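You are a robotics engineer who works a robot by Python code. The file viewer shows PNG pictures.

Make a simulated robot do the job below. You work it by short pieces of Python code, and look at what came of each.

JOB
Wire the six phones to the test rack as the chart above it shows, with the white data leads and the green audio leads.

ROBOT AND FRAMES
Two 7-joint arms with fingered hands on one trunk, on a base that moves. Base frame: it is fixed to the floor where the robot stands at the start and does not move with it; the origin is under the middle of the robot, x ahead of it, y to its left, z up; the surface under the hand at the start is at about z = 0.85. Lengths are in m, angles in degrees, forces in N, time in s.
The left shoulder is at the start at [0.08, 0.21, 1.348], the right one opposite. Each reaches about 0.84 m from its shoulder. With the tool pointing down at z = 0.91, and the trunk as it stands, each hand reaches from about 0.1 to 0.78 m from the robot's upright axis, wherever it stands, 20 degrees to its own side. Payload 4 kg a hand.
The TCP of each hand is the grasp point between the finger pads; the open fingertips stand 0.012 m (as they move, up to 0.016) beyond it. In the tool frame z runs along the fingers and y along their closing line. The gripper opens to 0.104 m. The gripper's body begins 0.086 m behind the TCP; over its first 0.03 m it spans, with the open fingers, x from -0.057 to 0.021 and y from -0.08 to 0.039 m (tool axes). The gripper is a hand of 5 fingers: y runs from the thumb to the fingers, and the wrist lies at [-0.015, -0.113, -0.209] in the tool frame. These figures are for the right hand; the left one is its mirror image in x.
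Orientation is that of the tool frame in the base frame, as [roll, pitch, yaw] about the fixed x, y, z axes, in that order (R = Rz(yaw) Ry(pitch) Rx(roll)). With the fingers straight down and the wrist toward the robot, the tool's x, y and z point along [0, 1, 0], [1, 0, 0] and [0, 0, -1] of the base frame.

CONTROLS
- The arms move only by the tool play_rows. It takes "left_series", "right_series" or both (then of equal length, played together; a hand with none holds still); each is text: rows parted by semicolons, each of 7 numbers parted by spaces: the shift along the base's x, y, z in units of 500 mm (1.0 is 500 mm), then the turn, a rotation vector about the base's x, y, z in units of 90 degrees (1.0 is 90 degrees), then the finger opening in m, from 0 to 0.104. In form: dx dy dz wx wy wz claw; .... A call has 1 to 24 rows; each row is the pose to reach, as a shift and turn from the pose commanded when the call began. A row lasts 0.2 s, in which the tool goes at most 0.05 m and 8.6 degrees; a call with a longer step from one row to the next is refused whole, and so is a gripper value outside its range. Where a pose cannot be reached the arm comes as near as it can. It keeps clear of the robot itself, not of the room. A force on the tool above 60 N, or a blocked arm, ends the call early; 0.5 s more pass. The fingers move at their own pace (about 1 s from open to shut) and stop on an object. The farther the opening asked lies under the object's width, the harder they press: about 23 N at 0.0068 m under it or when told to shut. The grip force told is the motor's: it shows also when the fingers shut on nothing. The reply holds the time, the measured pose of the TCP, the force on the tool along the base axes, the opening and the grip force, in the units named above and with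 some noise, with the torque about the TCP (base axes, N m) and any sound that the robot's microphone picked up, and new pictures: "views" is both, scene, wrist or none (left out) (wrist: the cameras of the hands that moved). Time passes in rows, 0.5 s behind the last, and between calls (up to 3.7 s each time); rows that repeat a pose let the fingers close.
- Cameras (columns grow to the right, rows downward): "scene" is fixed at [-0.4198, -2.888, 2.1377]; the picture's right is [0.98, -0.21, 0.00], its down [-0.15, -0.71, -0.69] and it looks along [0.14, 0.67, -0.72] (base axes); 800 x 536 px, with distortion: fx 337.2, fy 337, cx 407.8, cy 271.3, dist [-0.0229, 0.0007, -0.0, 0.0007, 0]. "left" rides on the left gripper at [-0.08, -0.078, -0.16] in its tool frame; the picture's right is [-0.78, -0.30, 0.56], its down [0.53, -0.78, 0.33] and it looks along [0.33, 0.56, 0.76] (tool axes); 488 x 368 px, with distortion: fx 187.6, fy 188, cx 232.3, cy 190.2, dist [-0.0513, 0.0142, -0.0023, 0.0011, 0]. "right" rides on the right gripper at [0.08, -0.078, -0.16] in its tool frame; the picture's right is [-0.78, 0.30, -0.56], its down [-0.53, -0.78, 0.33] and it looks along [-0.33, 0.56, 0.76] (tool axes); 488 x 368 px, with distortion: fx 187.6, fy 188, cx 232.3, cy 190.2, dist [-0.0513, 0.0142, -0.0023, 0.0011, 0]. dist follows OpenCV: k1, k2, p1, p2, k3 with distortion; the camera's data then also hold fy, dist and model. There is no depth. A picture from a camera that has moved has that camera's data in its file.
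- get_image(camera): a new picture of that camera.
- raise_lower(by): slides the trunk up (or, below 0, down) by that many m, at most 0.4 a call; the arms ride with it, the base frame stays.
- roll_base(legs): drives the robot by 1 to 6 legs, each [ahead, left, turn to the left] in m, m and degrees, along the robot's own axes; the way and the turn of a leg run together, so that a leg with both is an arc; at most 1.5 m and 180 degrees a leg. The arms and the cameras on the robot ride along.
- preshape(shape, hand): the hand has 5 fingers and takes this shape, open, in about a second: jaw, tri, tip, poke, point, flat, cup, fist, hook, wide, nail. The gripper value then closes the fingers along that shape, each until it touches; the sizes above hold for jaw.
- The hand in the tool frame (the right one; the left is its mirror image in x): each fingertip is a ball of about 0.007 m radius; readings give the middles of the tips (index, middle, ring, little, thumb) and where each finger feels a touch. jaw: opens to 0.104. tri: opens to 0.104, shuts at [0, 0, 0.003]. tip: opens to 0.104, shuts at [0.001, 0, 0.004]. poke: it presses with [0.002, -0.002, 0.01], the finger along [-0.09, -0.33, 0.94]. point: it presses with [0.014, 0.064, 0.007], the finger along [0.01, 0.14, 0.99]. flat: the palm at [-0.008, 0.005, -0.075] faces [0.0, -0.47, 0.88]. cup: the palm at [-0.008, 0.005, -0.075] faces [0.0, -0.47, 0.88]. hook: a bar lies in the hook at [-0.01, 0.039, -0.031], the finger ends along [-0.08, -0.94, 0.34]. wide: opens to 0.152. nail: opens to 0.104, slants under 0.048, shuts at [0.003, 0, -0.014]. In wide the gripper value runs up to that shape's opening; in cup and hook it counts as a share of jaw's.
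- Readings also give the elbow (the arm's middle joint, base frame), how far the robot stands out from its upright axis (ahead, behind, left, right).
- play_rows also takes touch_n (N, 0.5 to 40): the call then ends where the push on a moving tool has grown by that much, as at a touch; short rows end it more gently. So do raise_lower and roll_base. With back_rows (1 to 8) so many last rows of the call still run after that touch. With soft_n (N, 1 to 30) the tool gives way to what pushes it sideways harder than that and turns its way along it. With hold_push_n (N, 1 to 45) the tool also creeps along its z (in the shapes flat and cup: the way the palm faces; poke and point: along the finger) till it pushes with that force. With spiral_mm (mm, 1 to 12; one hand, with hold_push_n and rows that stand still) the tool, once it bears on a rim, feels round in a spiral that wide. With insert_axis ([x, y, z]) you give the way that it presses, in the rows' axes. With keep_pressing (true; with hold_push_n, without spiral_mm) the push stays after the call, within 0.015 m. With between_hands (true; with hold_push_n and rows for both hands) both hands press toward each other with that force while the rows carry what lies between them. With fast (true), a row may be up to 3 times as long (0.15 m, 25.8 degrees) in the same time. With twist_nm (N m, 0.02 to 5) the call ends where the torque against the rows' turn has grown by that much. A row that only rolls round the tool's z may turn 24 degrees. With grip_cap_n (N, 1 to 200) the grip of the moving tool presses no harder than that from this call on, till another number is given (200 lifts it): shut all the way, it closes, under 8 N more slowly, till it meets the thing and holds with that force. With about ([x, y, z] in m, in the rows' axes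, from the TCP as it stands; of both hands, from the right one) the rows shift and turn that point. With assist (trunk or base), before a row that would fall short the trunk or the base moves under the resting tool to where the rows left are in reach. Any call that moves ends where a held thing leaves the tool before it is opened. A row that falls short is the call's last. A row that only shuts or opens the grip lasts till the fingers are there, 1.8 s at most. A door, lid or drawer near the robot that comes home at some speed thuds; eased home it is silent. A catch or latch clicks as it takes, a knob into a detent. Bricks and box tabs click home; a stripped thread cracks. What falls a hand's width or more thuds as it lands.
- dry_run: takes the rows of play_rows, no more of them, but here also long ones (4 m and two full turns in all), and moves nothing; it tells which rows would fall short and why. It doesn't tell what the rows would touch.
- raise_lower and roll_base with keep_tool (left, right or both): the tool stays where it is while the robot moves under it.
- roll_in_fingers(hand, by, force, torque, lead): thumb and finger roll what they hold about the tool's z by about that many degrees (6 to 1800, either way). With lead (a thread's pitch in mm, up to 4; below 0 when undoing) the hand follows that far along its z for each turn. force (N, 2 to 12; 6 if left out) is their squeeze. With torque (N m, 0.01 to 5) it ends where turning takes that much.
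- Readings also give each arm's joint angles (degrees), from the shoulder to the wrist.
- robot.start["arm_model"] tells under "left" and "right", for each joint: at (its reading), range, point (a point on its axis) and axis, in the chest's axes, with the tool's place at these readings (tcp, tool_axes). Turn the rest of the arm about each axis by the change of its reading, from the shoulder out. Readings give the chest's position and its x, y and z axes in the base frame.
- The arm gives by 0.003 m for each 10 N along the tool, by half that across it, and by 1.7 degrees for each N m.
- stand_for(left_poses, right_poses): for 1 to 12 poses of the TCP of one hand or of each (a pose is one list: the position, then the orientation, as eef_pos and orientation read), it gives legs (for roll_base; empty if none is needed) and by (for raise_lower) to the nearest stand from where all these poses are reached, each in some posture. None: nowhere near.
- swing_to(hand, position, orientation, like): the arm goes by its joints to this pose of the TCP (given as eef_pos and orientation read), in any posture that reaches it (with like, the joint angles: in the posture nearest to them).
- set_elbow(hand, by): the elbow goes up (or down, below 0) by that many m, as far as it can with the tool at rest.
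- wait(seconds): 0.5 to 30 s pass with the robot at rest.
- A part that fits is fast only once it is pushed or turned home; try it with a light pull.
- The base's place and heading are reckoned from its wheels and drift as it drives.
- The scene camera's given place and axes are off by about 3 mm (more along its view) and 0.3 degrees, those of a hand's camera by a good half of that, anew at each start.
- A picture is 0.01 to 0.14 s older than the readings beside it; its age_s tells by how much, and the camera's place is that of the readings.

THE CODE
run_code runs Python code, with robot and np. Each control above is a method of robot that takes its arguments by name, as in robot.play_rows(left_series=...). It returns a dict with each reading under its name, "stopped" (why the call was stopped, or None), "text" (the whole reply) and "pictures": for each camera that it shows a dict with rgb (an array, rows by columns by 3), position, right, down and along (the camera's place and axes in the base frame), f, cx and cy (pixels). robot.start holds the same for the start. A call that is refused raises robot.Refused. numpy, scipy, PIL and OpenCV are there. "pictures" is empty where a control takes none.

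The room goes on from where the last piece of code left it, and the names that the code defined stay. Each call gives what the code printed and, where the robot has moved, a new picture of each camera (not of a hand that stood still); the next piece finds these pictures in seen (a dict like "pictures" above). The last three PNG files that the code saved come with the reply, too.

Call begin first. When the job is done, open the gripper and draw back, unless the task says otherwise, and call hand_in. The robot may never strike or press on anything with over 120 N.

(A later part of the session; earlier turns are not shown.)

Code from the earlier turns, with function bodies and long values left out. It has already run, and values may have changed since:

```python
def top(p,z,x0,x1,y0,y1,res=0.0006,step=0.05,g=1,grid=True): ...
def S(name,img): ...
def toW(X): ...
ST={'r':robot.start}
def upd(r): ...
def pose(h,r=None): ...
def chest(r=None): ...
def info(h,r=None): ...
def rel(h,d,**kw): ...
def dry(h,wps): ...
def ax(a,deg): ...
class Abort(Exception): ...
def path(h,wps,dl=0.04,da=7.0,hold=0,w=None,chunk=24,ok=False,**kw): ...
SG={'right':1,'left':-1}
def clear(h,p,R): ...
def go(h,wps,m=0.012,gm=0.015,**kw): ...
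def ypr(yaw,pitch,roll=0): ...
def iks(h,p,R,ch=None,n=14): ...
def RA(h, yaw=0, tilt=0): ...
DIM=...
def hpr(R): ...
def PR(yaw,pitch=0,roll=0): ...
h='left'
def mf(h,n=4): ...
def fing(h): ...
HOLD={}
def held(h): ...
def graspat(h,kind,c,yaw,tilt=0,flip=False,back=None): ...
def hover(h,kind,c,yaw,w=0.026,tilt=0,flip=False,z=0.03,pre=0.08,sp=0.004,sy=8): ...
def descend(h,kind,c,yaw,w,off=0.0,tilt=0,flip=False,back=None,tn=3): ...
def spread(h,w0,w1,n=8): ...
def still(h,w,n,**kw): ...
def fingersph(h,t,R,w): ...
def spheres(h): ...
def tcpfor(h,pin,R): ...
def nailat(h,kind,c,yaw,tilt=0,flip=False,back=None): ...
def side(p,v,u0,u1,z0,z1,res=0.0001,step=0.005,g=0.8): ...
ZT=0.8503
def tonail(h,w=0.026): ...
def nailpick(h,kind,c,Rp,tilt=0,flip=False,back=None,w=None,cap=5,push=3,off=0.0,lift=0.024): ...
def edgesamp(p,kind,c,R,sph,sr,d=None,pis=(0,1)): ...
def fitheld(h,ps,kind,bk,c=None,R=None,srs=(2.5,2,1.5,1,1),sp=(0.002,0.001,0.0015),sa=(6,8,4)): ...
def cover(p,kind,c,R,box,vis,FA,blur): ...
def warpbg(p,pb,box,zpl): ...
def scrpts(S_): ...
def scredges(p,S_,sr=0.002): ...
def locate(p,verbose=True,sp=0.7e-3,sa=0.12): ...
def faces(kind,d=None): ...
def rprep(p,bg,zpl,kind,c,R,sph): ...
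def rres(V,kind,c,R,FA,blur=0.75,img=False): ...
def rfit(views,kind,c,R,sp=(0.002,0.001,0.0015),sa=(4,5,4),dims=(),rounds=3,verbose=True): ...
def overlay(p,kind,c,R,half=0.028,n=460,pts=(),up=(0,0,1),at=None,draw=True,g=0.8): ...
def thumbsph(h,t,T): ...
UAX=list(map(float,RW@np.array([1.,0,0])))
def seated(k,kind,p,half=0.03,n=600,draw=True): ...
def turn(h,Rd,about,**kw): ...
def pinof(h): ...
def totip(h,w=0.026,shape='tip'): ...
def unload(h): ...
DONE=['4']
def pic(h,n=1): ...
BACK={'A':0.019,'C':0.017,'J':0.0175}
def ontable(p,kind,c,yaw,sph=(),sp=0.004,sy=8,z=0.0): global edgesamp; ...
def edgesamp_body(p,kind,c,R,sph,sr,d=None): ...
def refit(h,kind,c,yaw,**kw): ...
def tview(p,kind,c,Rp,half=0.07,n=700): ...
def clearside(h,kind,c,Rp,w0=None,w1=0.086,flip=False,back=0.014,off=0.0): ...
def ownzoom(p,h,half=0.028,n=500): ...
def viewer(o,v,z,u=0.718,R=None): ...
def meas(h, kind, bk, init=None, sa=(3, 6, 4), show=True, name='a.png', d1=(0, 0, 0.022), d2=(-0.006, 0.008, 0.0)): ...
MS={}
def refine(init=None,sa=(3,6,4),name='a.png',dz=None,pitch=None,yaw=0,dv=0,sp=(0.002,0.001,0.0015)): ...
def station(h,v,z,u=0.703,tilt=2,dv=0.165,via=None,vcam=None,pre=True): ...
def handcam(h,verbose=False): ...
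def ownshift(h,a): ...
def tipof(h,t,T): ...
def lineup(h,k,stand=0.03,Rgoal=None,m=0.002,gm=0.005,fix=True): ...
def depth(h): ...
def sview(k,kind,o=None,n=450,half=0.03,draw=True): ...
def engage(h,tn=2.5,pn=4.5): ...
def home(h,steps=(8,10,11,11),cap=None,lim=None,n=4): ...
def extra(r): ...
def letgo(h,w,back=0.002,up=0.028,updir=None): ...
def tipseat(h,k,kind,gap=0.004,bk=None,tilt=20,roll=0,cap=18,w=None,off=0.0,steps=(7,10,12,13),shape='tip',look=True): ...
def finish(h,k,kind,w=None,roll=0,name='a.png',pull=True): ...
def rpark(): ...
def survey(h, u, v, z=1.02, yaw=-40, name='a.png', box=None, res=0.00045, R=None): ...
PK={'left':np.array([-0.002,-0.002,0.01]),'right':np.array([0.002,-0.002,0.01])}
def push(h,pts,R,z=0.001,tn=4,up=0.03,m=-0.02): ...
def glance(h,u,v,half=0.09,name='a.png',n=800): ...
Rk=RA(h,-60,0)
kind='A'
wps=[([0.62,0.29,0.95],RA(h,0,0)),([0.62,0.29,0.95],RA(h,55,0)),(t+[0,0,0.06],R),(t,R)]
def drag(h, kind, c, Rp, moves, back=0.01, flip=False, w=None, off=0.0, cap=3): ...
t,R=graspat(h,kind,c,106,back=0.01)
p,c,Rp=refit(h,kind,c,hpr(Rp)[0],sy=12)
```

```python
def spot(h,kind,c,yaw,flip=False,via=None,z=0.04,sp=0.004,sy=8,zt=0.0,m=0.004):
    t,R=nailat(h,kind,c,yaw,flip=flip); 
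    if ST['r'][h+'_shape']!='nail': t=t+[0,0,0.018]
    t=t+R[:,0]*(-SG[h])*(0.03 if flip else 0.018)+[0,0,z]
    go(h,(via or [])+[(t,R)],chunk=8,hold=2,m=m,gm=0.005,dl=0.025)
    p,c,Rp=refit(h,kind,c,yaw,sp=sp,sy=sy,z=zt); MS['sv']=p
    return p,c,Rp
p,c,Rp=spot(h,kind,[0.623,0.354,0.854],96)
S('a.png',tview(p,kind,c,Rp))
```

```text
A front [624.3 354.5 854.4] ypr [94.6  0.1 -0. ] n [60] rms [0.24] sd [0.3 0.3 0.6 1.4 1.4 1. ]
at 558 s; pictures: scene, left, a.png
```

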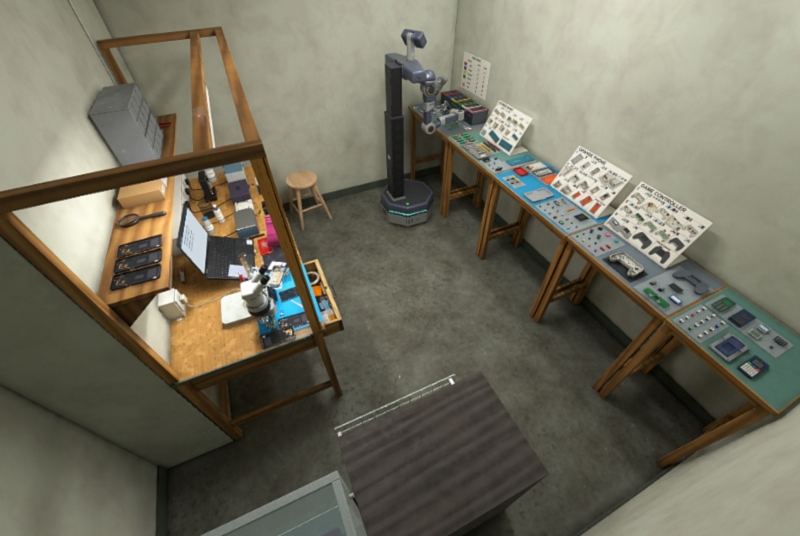

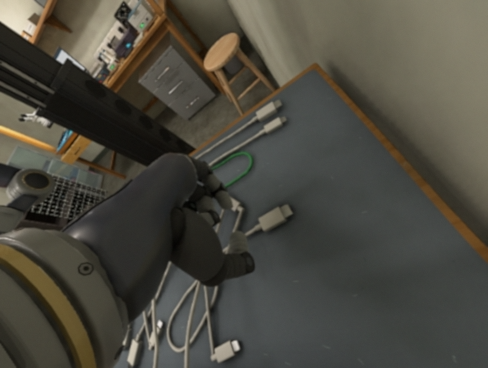

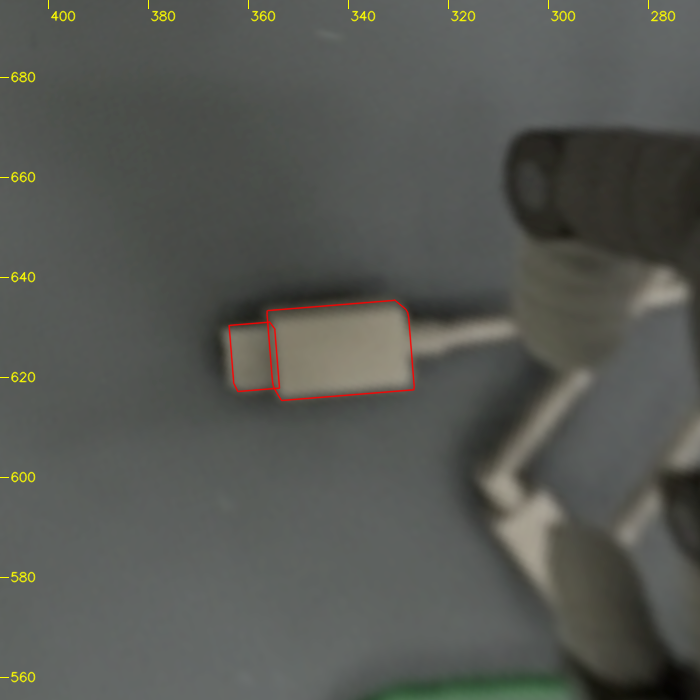

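```python
nailpick(h,kind,c,Rp,push=4,lift=0.016)
still(h,0.0,2,grip_cap_n=7); fing(h)
via=[(tcpfor(h,[0.645,0.33,0.885],RA(h,60,0)),RA(h,60,0)),(tcpfor(h,[0.68,0.325,0.91],RA(h,20,0)),RA(h,20,0))]
station(h,0.32,0.93,via=via,vcam=0.04)
c,Rp=meas(h,kind,BACK[kind])
```

```text
STOPPED stopped in row 12 (left hand): the force on the tool changed by as much as was asked; the commanded pose now lies on the row's line, as far along as the tool got
touch at [ 0.9 -0.   0.8]
None [ 1.7 -0.2 -0.4] [-0.31, -0.4, 2.66]
  w 0.0259 g 0.1 idx [ -1.8  19.9 -14.7] th [ -3.4 -20.7 -14.8] touch [[-0.0057, 0.0154, -0.007], None, None, None, None]
None [ 1.6  0.3 -0.5] [-0.9, -0.02, 4.15]
  w 0.0128 g 4.7 idx [ -2.7  12.6 -14.8] th [ -2.6 -14.3 -16.5] touch [[-0.0039, 0.0121, -0.0107], None, None, None, [-0.0015, -0.0088, -0.0144]]
  w 0.0118 g 4.8 idx [ -2.7  12.6 -14.8] th [ -2.7 -14.1 -15.6] touch [[-0.0025, 0.0069, -0.0131], None, None, None, [-0.002, -0.0092, -0.0126]]
  w 0.0106 g 7.3 idx [ -3.3  11.8 -14. ] th [ -2.7 -14.1 -15.6] touch [[-0.0026, 0.0066, -0.0135], None, None, None, [-0.0015, -0.0082, -0.0121]]
  w 0.0102 g 6.9 idx [ -2.9  10.6 -14.8] th [ -3.  -15.  -14.5] touch [[-0.001, 0.005, -0.0104], None, None, None, [-0.0012, -0.0094, -0.0087]]
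right p [0.615  0.2048 0.9482] x [0.99 0.13 0.05] z [-0.14  0.83  0.54] F [ 0.2 -0.2 -0.1] T [-0.03  0.03  0.01] w 0.0301 g 0.0 
   q [-34.4, 42.0, -8.9, 24.7, 105.1, -60.2, 62.5] elb [ 0.408 -0.209  1.032] stop None
locate left 0 39 shift [ 0.67 -0.29 -0.14] rot [-0.02 -0.01 -0.  ] med 0.2
locate right 2 0 shift [ 0.22 -0.18 -0.72] rot [-0.02  0.02  0.01] med 0.27
A tip [730.7 323.1 927.1] hpr [ 3.5 -4.3 11.3] sd [0.1  0.17 0.23 1.34 1.16 0.7 ] noise [4.4, 3.0] {}
  rel. to pinch (mm) [18.3 -0.6 -4.8] in hand [ 3.7 -6.  11.6] cam-read [1.9 0.1 0.3]
at 582 s; pictures: scene, right, left, a.png
```

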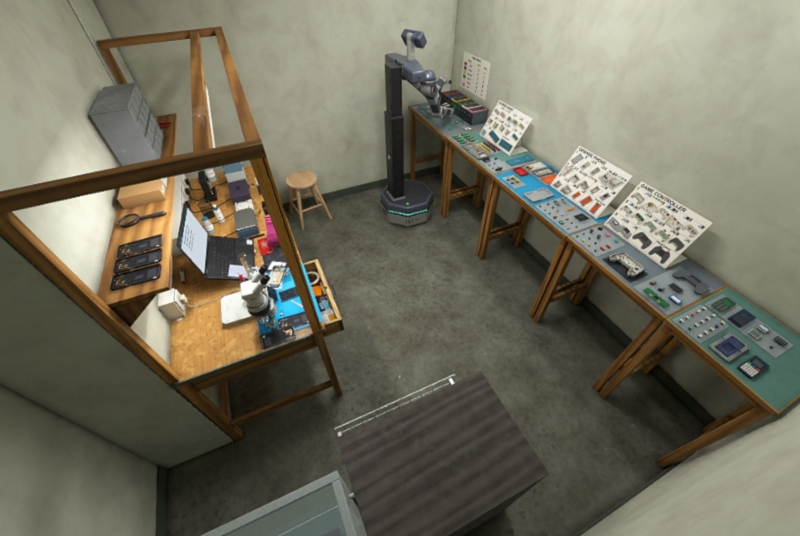

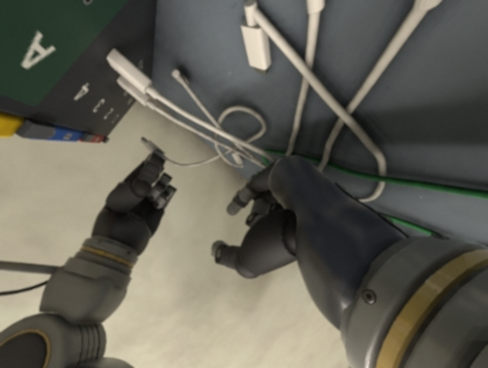

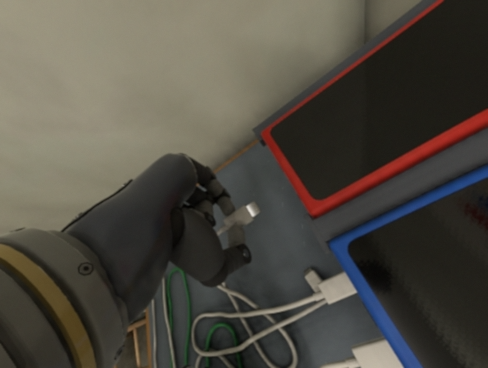

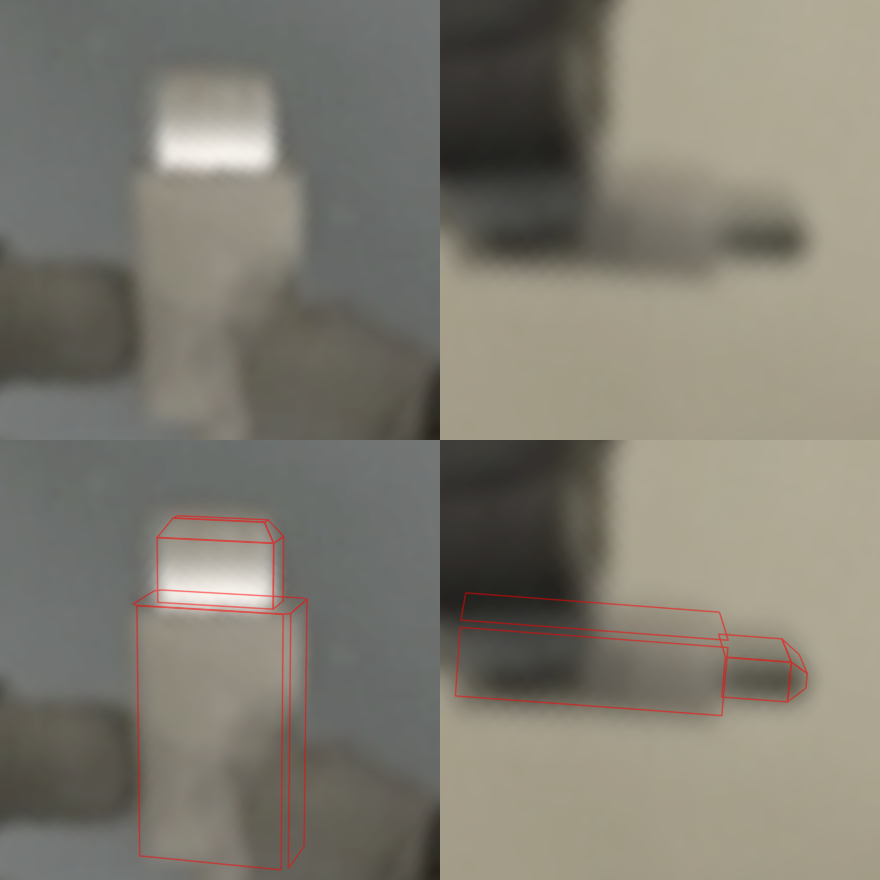

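```python
def start(h,k,kind,stand=0.03,Rgoal=None,cap=11,steps=(7.5,9,9),mind=2.4,lim=None,m=0.002):
    a=lineup(h,k,stand,Rgoal,m=m); MS['own']=np.hstack([ownzoom(MS['m']['a'],h,n=400),ownzoom(a,h,n=400)])
    D=engage(h)
    if D[0]<mind:
        S('a.png',np.hstack([MS['own'],sview(k,kind,n=400)])); raise Abort('not engaged')
    return home(h,steps=steps,cap=cap,lim=lim or {'A':7.0,'C':9,'J':17}[kind])
snapped=start(h,'1',kind)
letgo(h,0.021)
ok=snapped or tipseat(h,'1',kind)
if ok and not snapped: finish(h,'1',kind); DONE.append('1')
else: S('a.png',np.hstack(MS['pre']+(sview('1',kind),)))
```

```text
tip error [ 1.1 -0.6  0.1] hpr [0.  0.4 0.2] hand [ -2.4   7.  -11.1] own shift [(np.float64(0.7), np.float64(0.1), 0.78), (np.float64(-3.7), np.float64(1.9), 0.77)]
tip error [1.2 0.6 0.1] hpr [0.  0.4 0.2] hand [ -2.4   7.  -11.1] own shift [(np.float64(0.7), np.float64(0.1), 0.78), (np.float64(-3.6), np.float64(1.9), 0.77)]
  w 0.011 g 6.6 idx [ -2.5  12.  -13.5] th [ -3.1 -14.3 -15.5] touch [[-0.0012, 0.0063, -0.0107], None, None, None, [0.0001, -0.0096, -0.009]]
before [-4.   0.2 -0.5]
STOPPED stopped in row 11 (left hand): the force on the tool changed by as much as was asked; the commanded pose now lies on the row's line, as far along as the tool got
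touch [2.7 0.4 0.1] {}
push [ 4.2  0.6 -0.1] [-2.7  1.   0.1] {}
  w 0.01 g 6.8 idx [ -3.8  11.7 -12.5] th [ -1.  -13.2 -14.8] touch [[-0.002, 0.007, -0.0107], None, None, None, [-0.0004, -0.0085, -0.0085]]
  w 0.0093 g 11.0 idx [ -3.9  10.6 -12.3] th [ -3.6 -13.  -14.2] touch [[-0.002, 0.0072, -0.0111], None, None, None, [-0.0002, -0.0081, -0.0083]]
7.5 None [ 4.8  1.1 -0.1] [-6.2  1.  -0.4] {}
9 None [ 6.6  1.1 -0.3] [-6.9  1.1 -0.9] {}
9 None [10.2  0.9 -0.1] [-6.3  0.1  0.1] {}
  w 0.0087 g 10.6 idx [ -2.9  10.5 -12.6] th [ -2.6 -13.3 -15.1] touch [[-0.0011, 0.0058, -0.0099], None, None, None, [-0.0035, -0.0074, -0.0102]]
F [-0.42  0.82  0.67]
  w 0.021 g 0.0 idx [ -1.6  17.9 -13. ] th [ -3.6 -19.2 -15.9] touch None
hand error [ 2.9  0.3 -0.2]
  w 0.0086 g 5.4 idx [-0.9 12.   4.9] th [ -0.2 -14.8   3.3] touch [[-0.0013, 0.0071, 0.0055], None, None, None, [0.0002, -0.0094, 0.003]]
  w 0.0074 g 18.0 idx [-1.1 10.9  5. ] th [  0.  -14.2   3.2] touch [[-0.0009, 0.0068, 0.0049], None, None, None, [0.0002, -0.0083, 0.0026]]
7 None [1.5 0.4 0.6] [-3.9  0.8  0.2] {}
10 None [4.6 1.4 0.1] [-7.   1.6  0.1] {}
12 None [4.7 1.  0.1] [-10.1   1.1   0.5] {}
13 None [5.4 2.  0.2] [-12.1   0.6   1. ] {}
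  w 0.007 g 17.7 idx [-1.  11.9  5.3] th [  1.9 -12.9   2.4] touch [[-0.0002, 0.0076, 0.0044], None, None, None, [0.0023, -0.0083, 0.0025]]
at 617 s; pictures: scene, left, a.png
```

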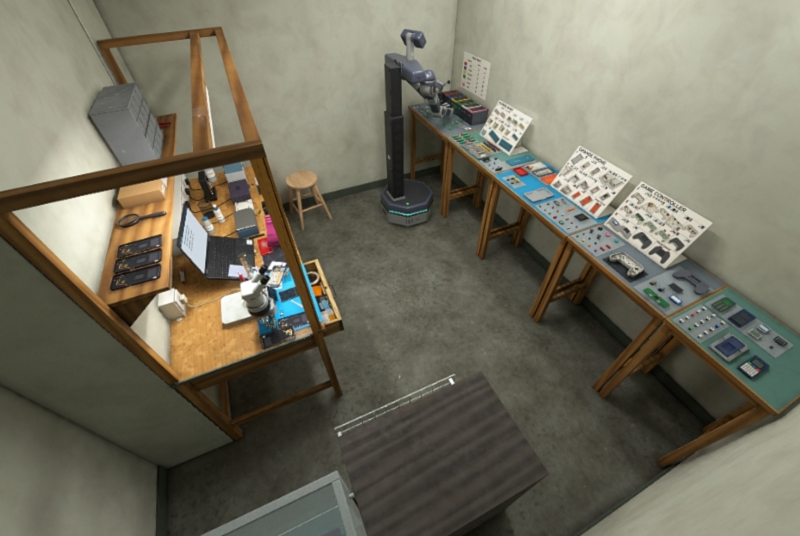

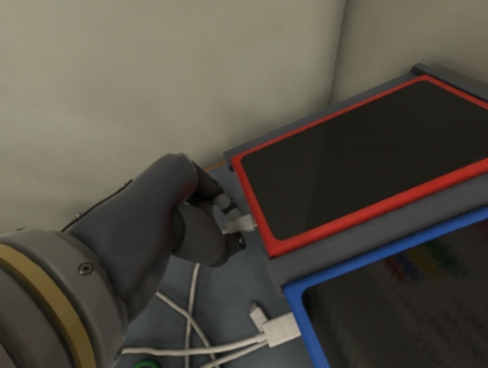

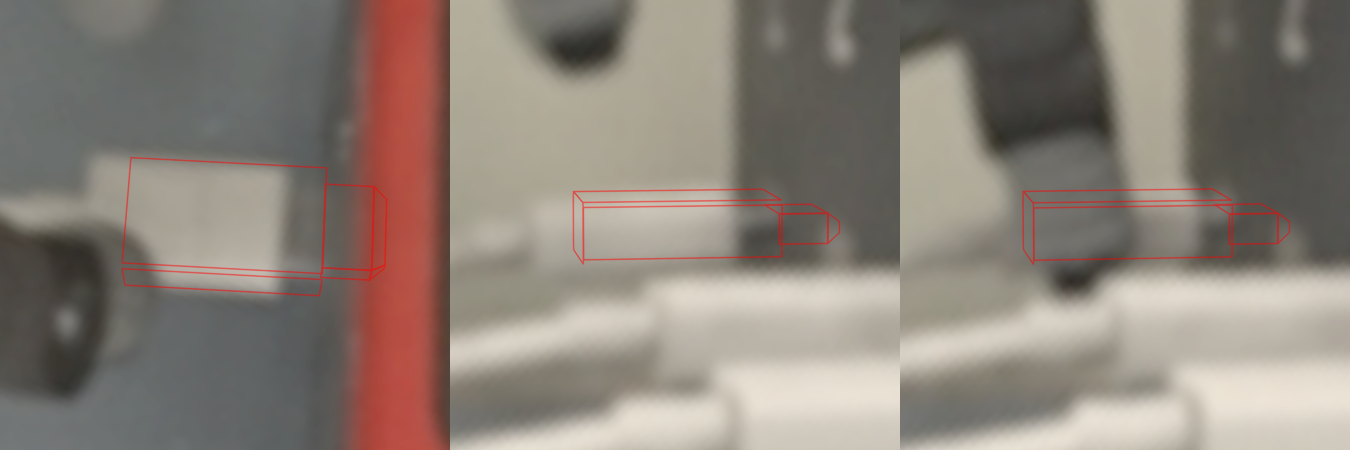

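```python
def pushmore(h,steps,lim=8):
    Q0=pose(h)[0]
    for pn in steps:
        r=still(h,0.0,4,hold_push_n=pn,insert_axis=UAX); d=(pose(h)[0]-Q0)*1000; print(pn,r['stopped'],d.round(1),toW(r[h+'_mean force']).round(1),extra(r))
        if 'snap' in str(extra(r)): fing(h); return True
        if r['stopped'] or d[0]>lim: break
    fing(h); return False
ok=pushmore(h,(14,15,16))
if ok: finish(h,'1',kind); DONE.append('1')
else: S('a.png',np.hstack((sview('1',kind),sview('1',kind,o=h))))
```

```text
14 None [ 2.1 -1.   0. ] [-12.   -0.3   1. ] {'heard': 'snap'}
  w 0.0076 g 18.5 idx [-1.2 10.6  5.1] th [  0.2 -13.8   3.6] touch [[-0.0006, 0.0074, 0.0046], None, None, None, [-0.0006, -0.0094, 0.0032]]
pull [-2.6 -1.9  0.8] [-0.1  0.6  0.9] {}
{}
at 625 s; pictures: scene, left, a.png
```

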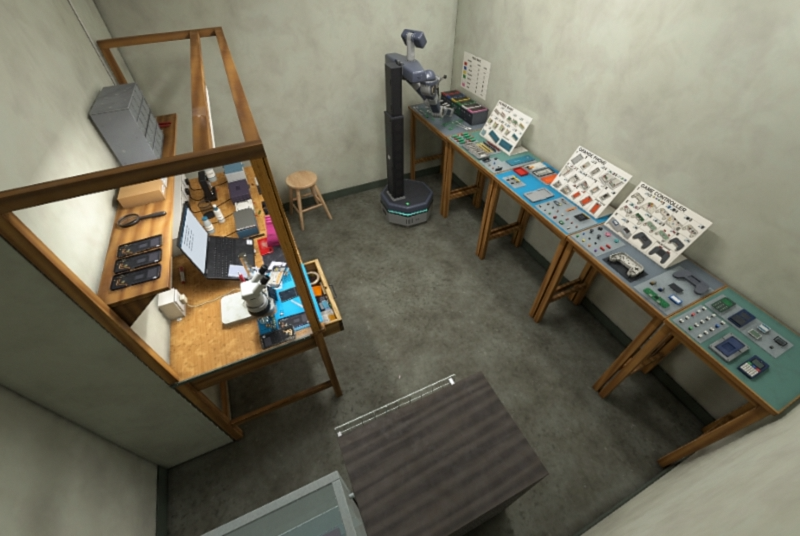

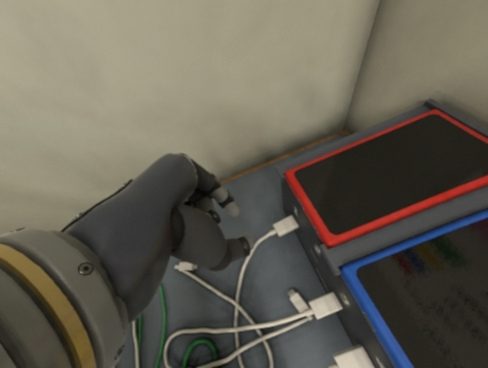

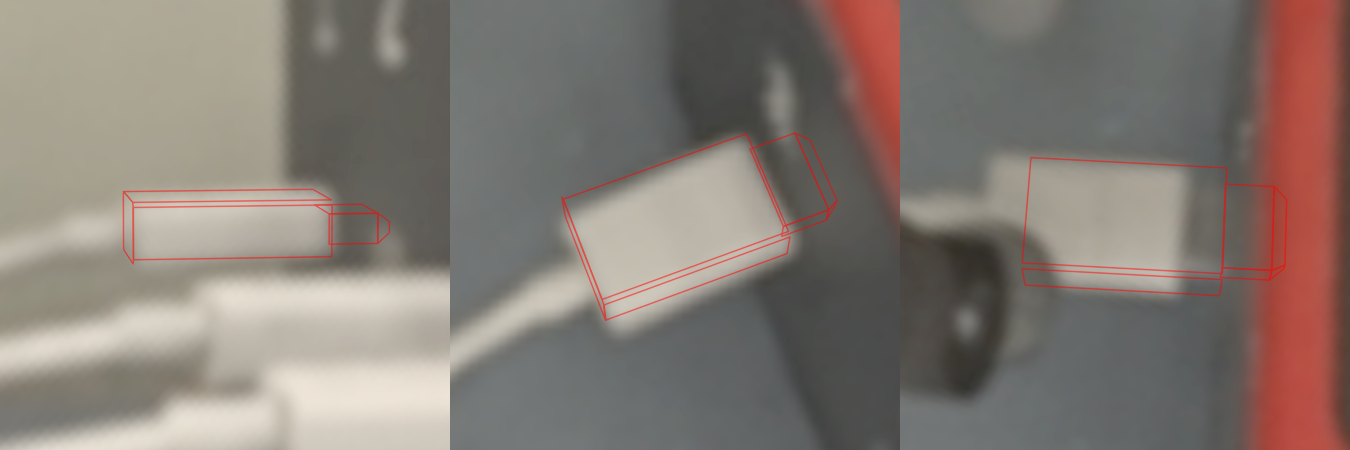

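```python
rpark()
go(h,[([0.66,0.29,1.0],None)])
a=survey(h,0.62,0.27,0.97,R=ax([0,1,0],22)@ypr(10,0),box=(0.46,0.78,0.05,0.48),res=0.00035)
```

```text
at 633 s; pictures: scene, right, left, a.png
```

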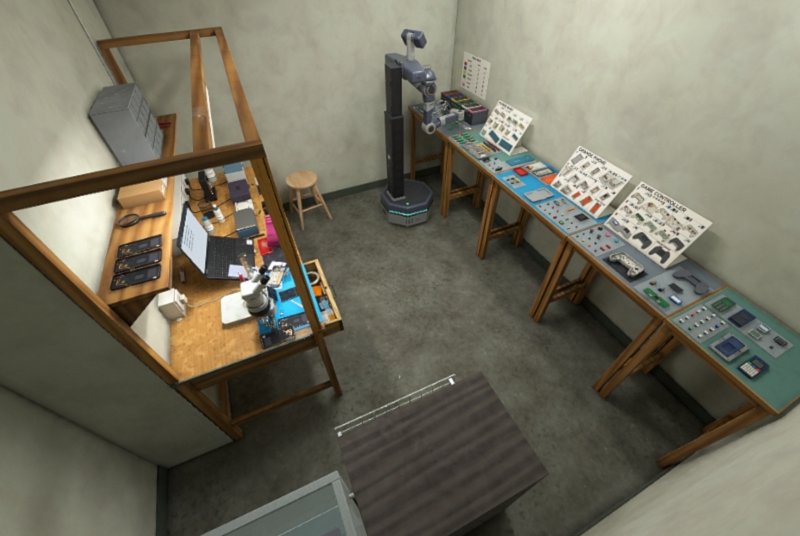

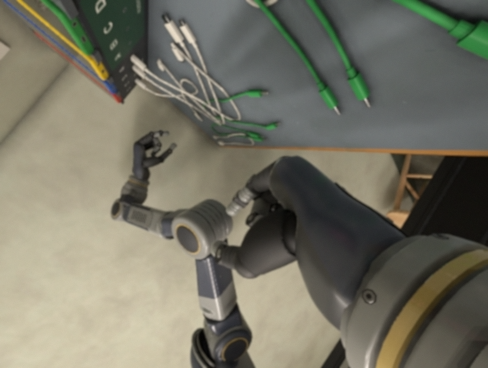

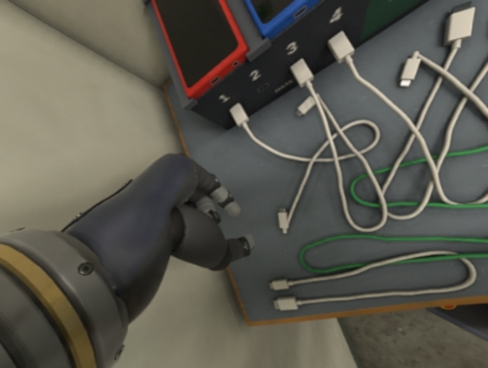

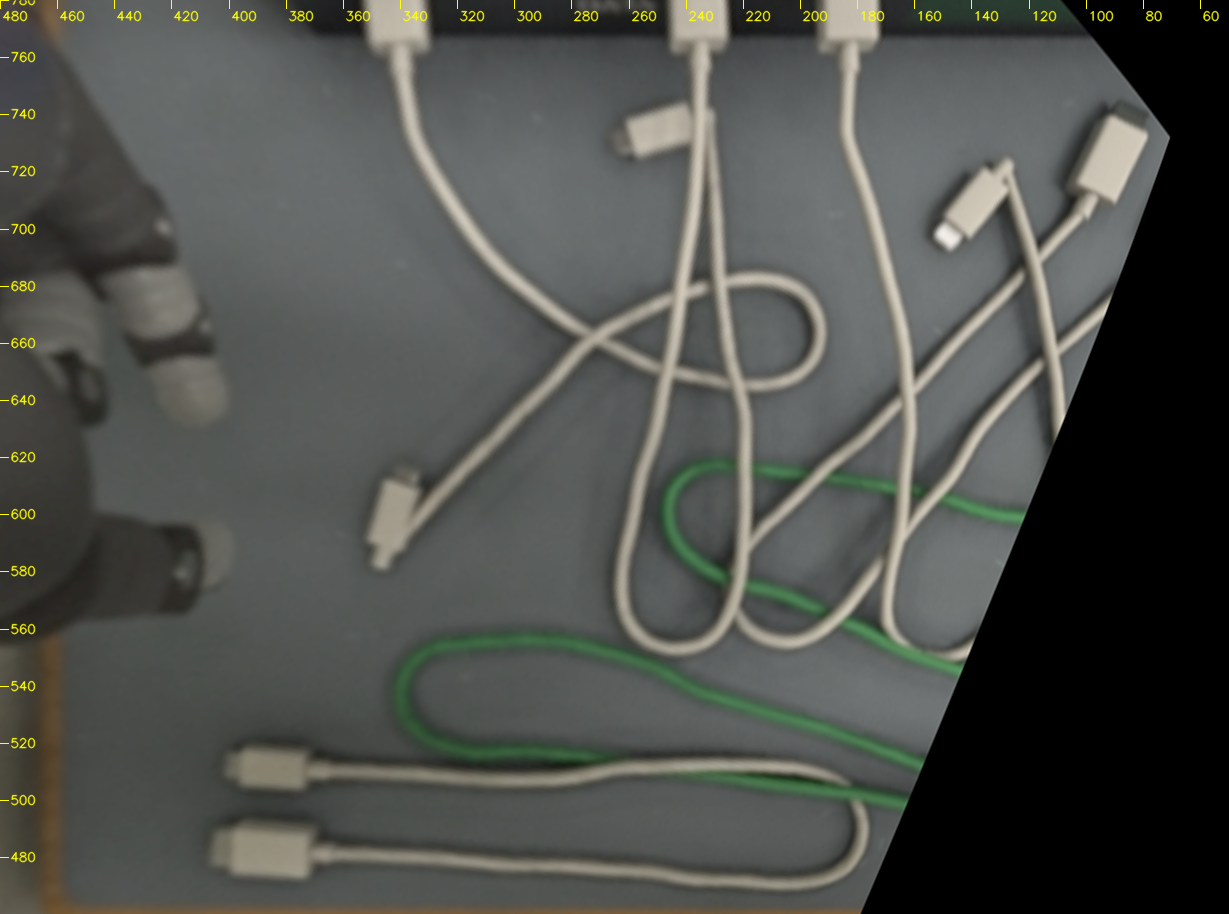

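```python
push(h,[(0.621,0.326),(0.611,0.342),(0.603,0.356),(0.597,0.364)],RA(h,-30,0))
rel(h,[-0.03,0.0,0.03],hold=2)
glance(h,0.61,0.34,0.07,n=600);
```

```text
touched at 0.7 [-0.2631  0.6281  1.2   ]
  w 0.0 g 0.1 idx [-1.9 -0.5  2.7] th [ -6.  -4. -41.] touch [[-0.0051, 0.0044, 0.0111], None, None, None, None]
[-0.08  0.1   0.16]
at 648 s; pictures: scene, left, a.png
```

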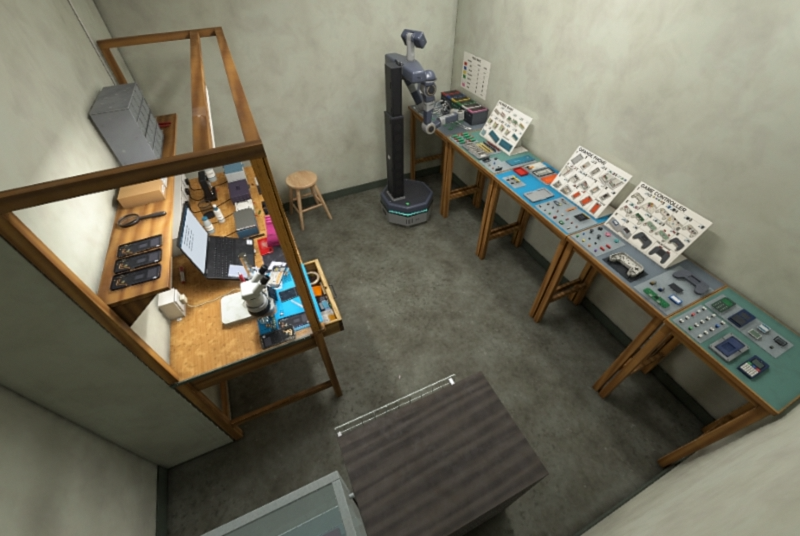

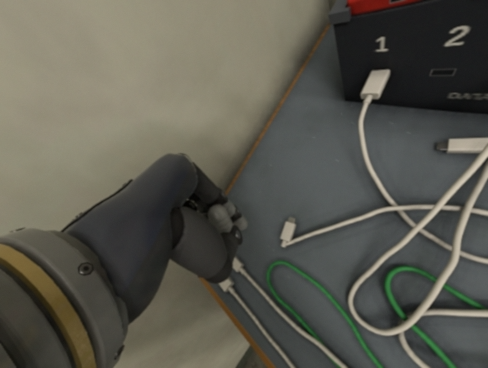

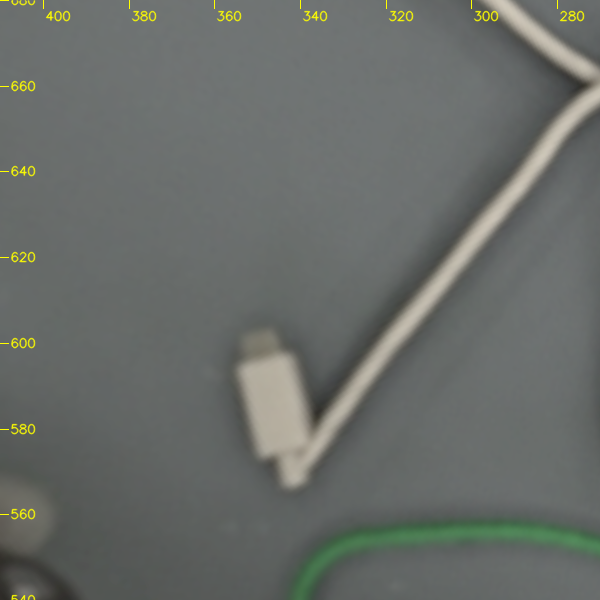

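```python
push(h,[(0.597,0.331),(0.595,0.345),(0.590,0.358),(0.582,0.368)],RA(h,-30,0))
rel(h,[-0.03,0.0,0.03],hold=2)
glance(h,0.60,0.34,0.07,n=600);
```

```text
STOPPED stopped in row 14 (left hand): the force on the tool changed by as much as was asked; the commanded pose now lies on the row's line, as far along as the tool got
touched at 1.3 [0.6282 1.4864 0.1   ]
  w 0.0 g 0.0 idx [-1.9 -0.7  3.1] th [ -6.  -4. -41.] touch [[-0.0052, 0.0036, 0.0117], None, None, None, None]
[0.1  0.02 0.32]
at 659 s; pictures: scene, left, a.png
```

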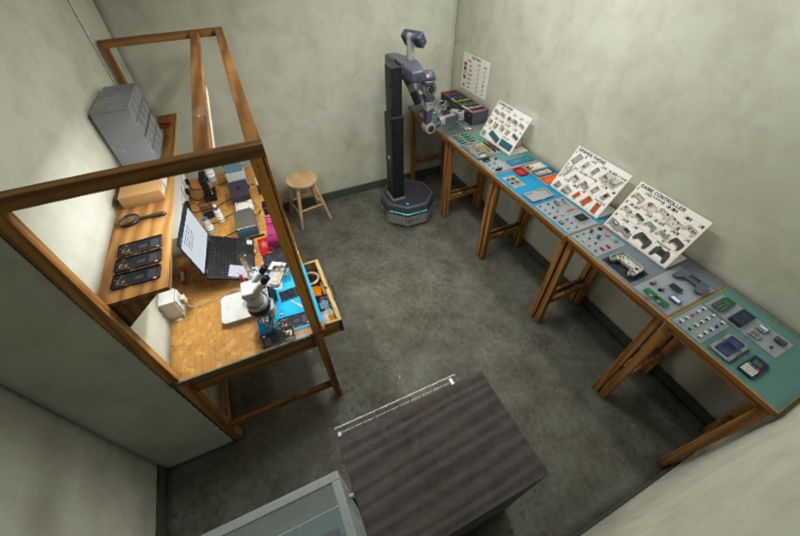

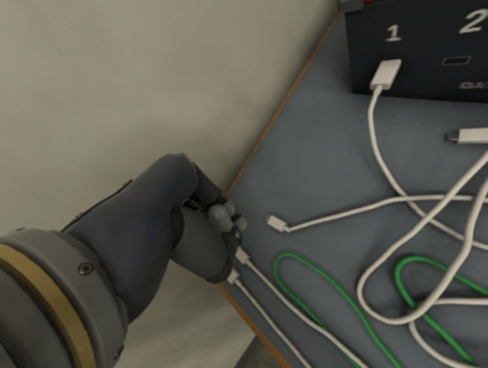

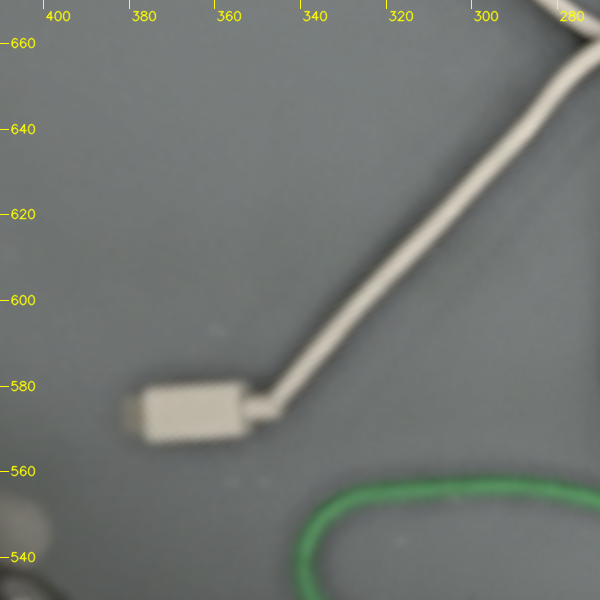

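```python
push(h,[(0.556,0.374),(0.566,0.374),(0.576,0.373)],RA(h,-30,0))
rel(h,[0.0,-0.03,0.02]); tonail(h,0.022); kind='C'
p,c,Rp=spot(h,kind,[0.589,0.371,0.854],58,via=[([0.60,0.32,0.92],RA(h,20,0))],sy=15)
S('a.png',tview(p,kind,c,Rp,n=600))
```

```text
STOPPED stopped in row 15 (left hand): the force on the tool changed by as much as was asked; the commanded pose now lies on the row's line, as far along as the tool got
touched at 0.1 [ 1.3699 -0.8342 -1.2   ]
  w 0.0 g 0.0 idx [-3.2 -0.9  1.8] th [ -6.  -4. -41.] touch None
[-0.07  0.36 -0.31]
C front [588.4 375.4 854. ] ypr [68.1  0.4  0.1] n [49] rms [0.09] sd [0.4 0.3 0.6 1.4 1.4 1. ]
at 678 s; pictures: scene, left, a.png
```

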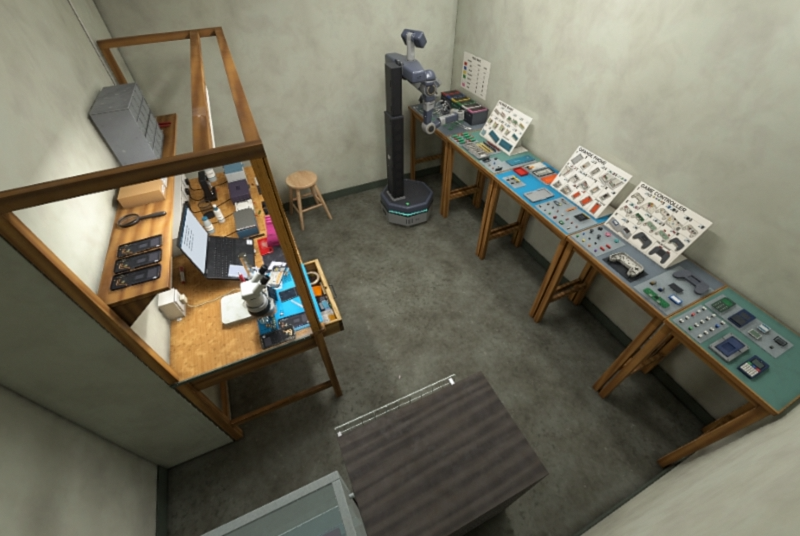

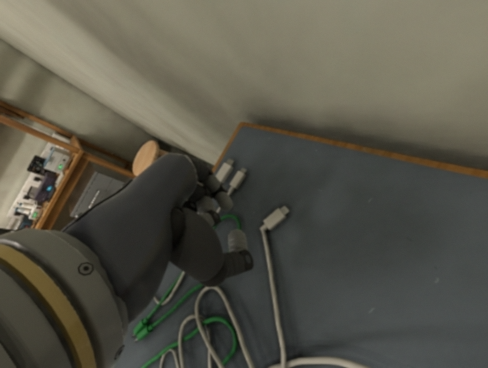

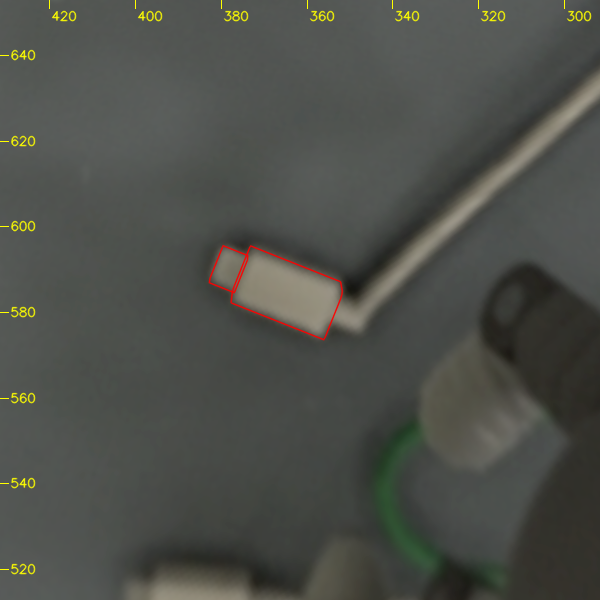

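```python
BACK['C']=0.016
t,R=nailat(h,kind,c,hpr(Rp)[0]); print(clear(h,t+[0,0,0.03],R))
nailpick(h,kind,c,Rp,push=3,lift=0.016)
still(h,0.0,2,grip_cap_n=7); fing(h)
S('a.png',ownzoom(pic(h,2),h))
```

```text
(np.float64(0.029), np.int64(0), 'table')
STOPPED stopped in row 12 (left hand): the force on the tool changed by as much as was asked; the commanded pose now lies on the row's line, as far along as the tool got
touch at [-1.2 -1.   1.4]
None [-0.9 -0.7  1. ] [-0.56, -0.19, 2.64]
  w 0.0219 g 0.0 idx [ -2.4  18.1 -13.3] th [ -2.6 -18.6 -14.5] touch [[-0.0058, 0.0146, -0.007], None, None, None, None]
None [ 0.8 -1.  -0.1] [-1.02, 0.26, 2.37]
  w 0.0097 g 5.2 idx [ -3.6  10.3 -14.1] th [ -2.3 -12.9 -15.3] touch [[-0.0034, 0.0082, -0.0099], None, None, None, [-0.0031, -0.007, -0.0117]]
  w 0.0065 g 5.2 idx [ -4.    8.4 -14.1] th [ -2.7 -13.1 -15. ] touch [[-0.0006, 0.0042, -0.0097], None, None, None, [-0.0019, -0.0065, -0.0094]]
  w 0.0061 g 7.4 idx [ -4.    8.4 -14.1] th [ -2.7 -13.1 -15. ] touch [[-0.0009, 0.0045, -0.0104], None, None, None, [-0.0021, -0.0072, -0.0087]]
at 688 s; pictures: scene, left, a.png
```

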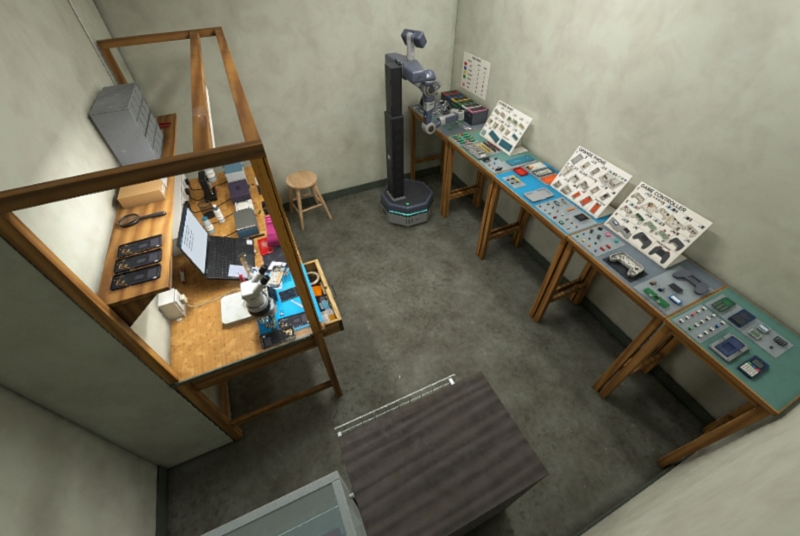

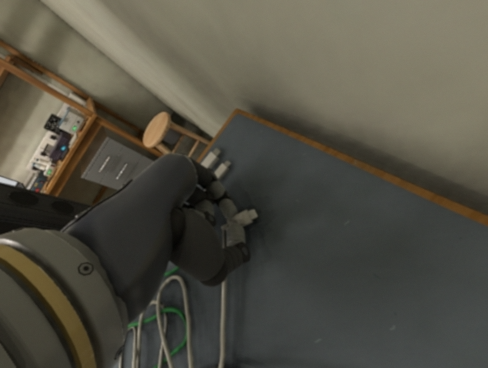

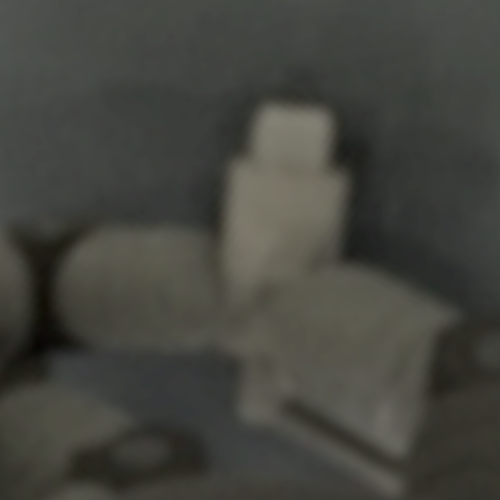

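```python
via=[(tcpfor(h,[0.61,0.34,0.90],RA(h,45,0)),RA(h,45,0)),(tcpfor(h,[0.67,0.28,0.955],RA(h,10,0)),RA(h,10,0))]
station(h,0.228,0.962,via=via,vcam=0.045,u=0.708)
c,Rp=meas(h,kind,BACK[kind],sa=(8,8,5))
```

```text
w 0.0061 g 7.3 idx [ -4.    8.4 -14.1] th [ -2.7 -13.1 -15. ] touch [[-0.0017, 0.0038, -0.0099], None, None, None, [-0.0022, -0.0068, -0.0089]]
right p [0.615  0.2076 0.9789] x [0.99 0.13 0.05] z [-0.14  0.83  0.53] F [-0.5 -0.7  0.7] T [-0.01 -0.01  0.01] w 0.0301 g 0.0 
   q [-33.7, 40.3, -9.9, 33.7, 101.5, -58.4, 70.7] elb [ 0.405 -0.215  1.031] stop None
locate left 0 48 shift [ 0.91 -0.63 -0.02] rot [-0.01  0.04 -0.01] med 0.15
locate right 2 0 shift [ 0.3  -0.42 -0.35] rot [-0.    0.04  0.01] med 0.29
C tip [730.7 228.1 954.9] hpr [-2.1 -6.1 14.6] sd [0.16 0.16 0.21 1.95 1.27 0.92] noise [4.2, 3.0] {}
  rel. to pinch (mm) [16.1 -1.5 -6.7] in hand [-2.1 -8.1 14.6] cam-read [ 0.7 -0.4  0.2]
at 698 s; pictures: scene, right, left, a.png
```

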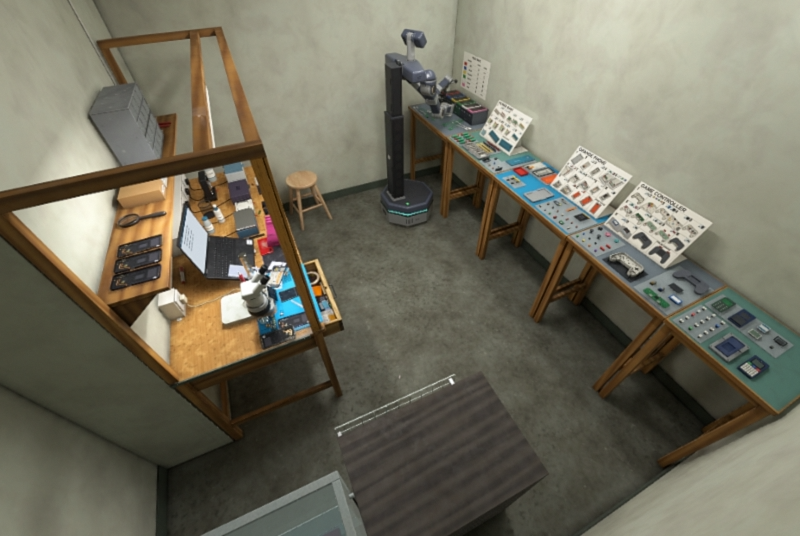

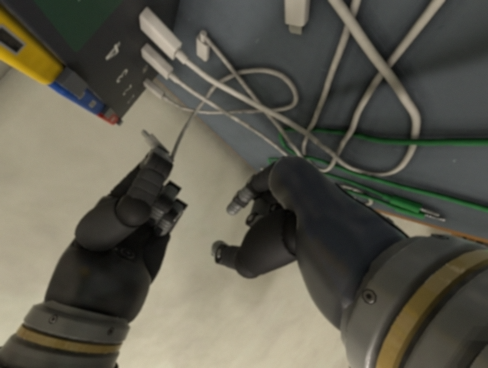

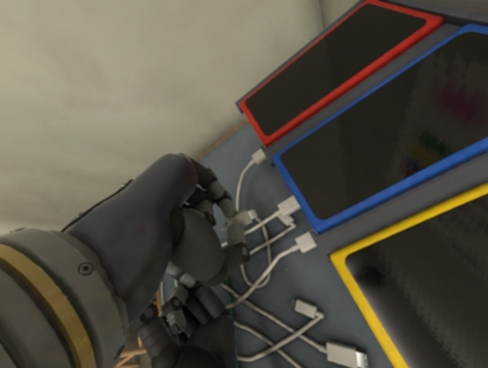

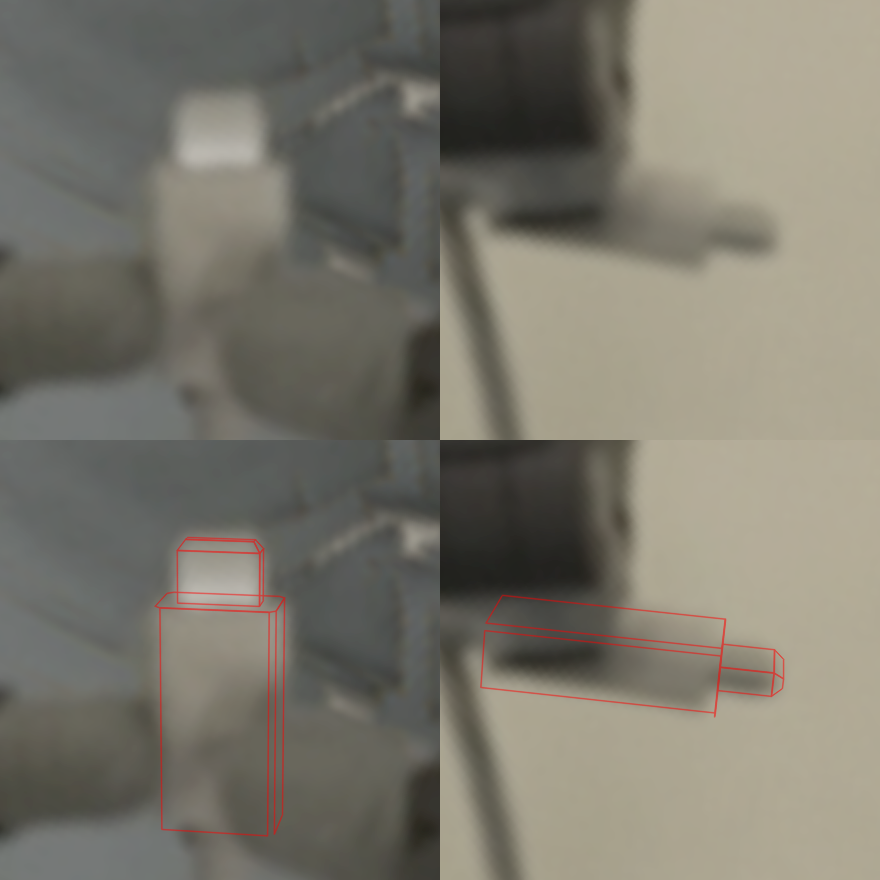

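```python
def tweak(dp=0,dy=0,dr=0,dt=(0,0,0),name=None):
    M=MS['m']; h,kind=M['h'],M['kind']; c,R=M['fit']; t,T=M['tT']; l=DIM[kind]['l']
    piv=c+R[:,0]*l*0.7+np.asarray(dt)*1e-3; a=hpr(R); R=PR(a[0]+dy,a[1]+dp,a[2]+dr); c=piv-R[:,0]*l*0.7
    M['fit']=(c,R); HOLD[h]=(kind,T.T@(c-t),T.T@R)
    if name: S(name,np.hstack([overlay(M['a'],kind,c,R,0.022,440,up=R[:,0],g=0.65),overlay(M['b'],kind,c,R,0.022,440)]))
    return c,R
tweak(dp=-3.5,dt=(-0.5,0,0))
a=lineup(h,'Dblue',0.012)
im0=[seated('Dblue',kind,a,n=400,half=0.025,draw=False),sview('Dblue',kind,n=400,half=0.025,draw=False)]
D=engage(h,pn=4)
S('a.png',np.vstack([np.hstack(im0),np.hstack([sview('Dblue',kind,o=h,n=400,half=0.025),sview('Dblue',kind,n=400,half=0.025)])]))
```

```text
tip error [ 0.1 -0.5 -0.3] hpr [-0.2  0.1 -0. ] hand [  4.9  10.8 -15.3] own shift [(np.float64(-3.1), np.float64(1.8), 0.52), (np.float64(-0.3), np.float64(-0.1), 0.9)]
tip error [-0.2 -0.7 -0.2] hpr [-0.3  0.1  0. ] hand [  4.9  10.8 -15.3] own shift [(np.float64(-3.2), np.float64(1.8), 0.52), (np.float64(0.0), np.float64(-0.2), 0.89)]
  w 0.0061 g 6.7 idx [ -4.    8.4 -14.1] th [ -2.7 -13.1 -15. ] touch [[-0.0013, 0.0043, -0.0101], None, None, None, [-0.0023, -0.0071, -0.0098]]
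before [-2.9  0.2  1.2]
STOPPED stopped in row 9 (left hand): the force on the tool changed by as much as was asked; the commanded pose now lies on the row's line, as far along as the tool got
touch [0.9 0.4 1.1] {}
push [1.9 0.3 0.9] [-3.  -0.2  0.1] {}
  w 0.0054 g 7.5 idx [ -3.7   8.8 -12.9] th [ -3.4 -12.5 -15.2] touch [[-0.0032, 0.0039, -0.0095], None, None, None, [-0.0006, -0.0065, -0.0089]]
at 706 s; pictures: scene, left, a.png
```

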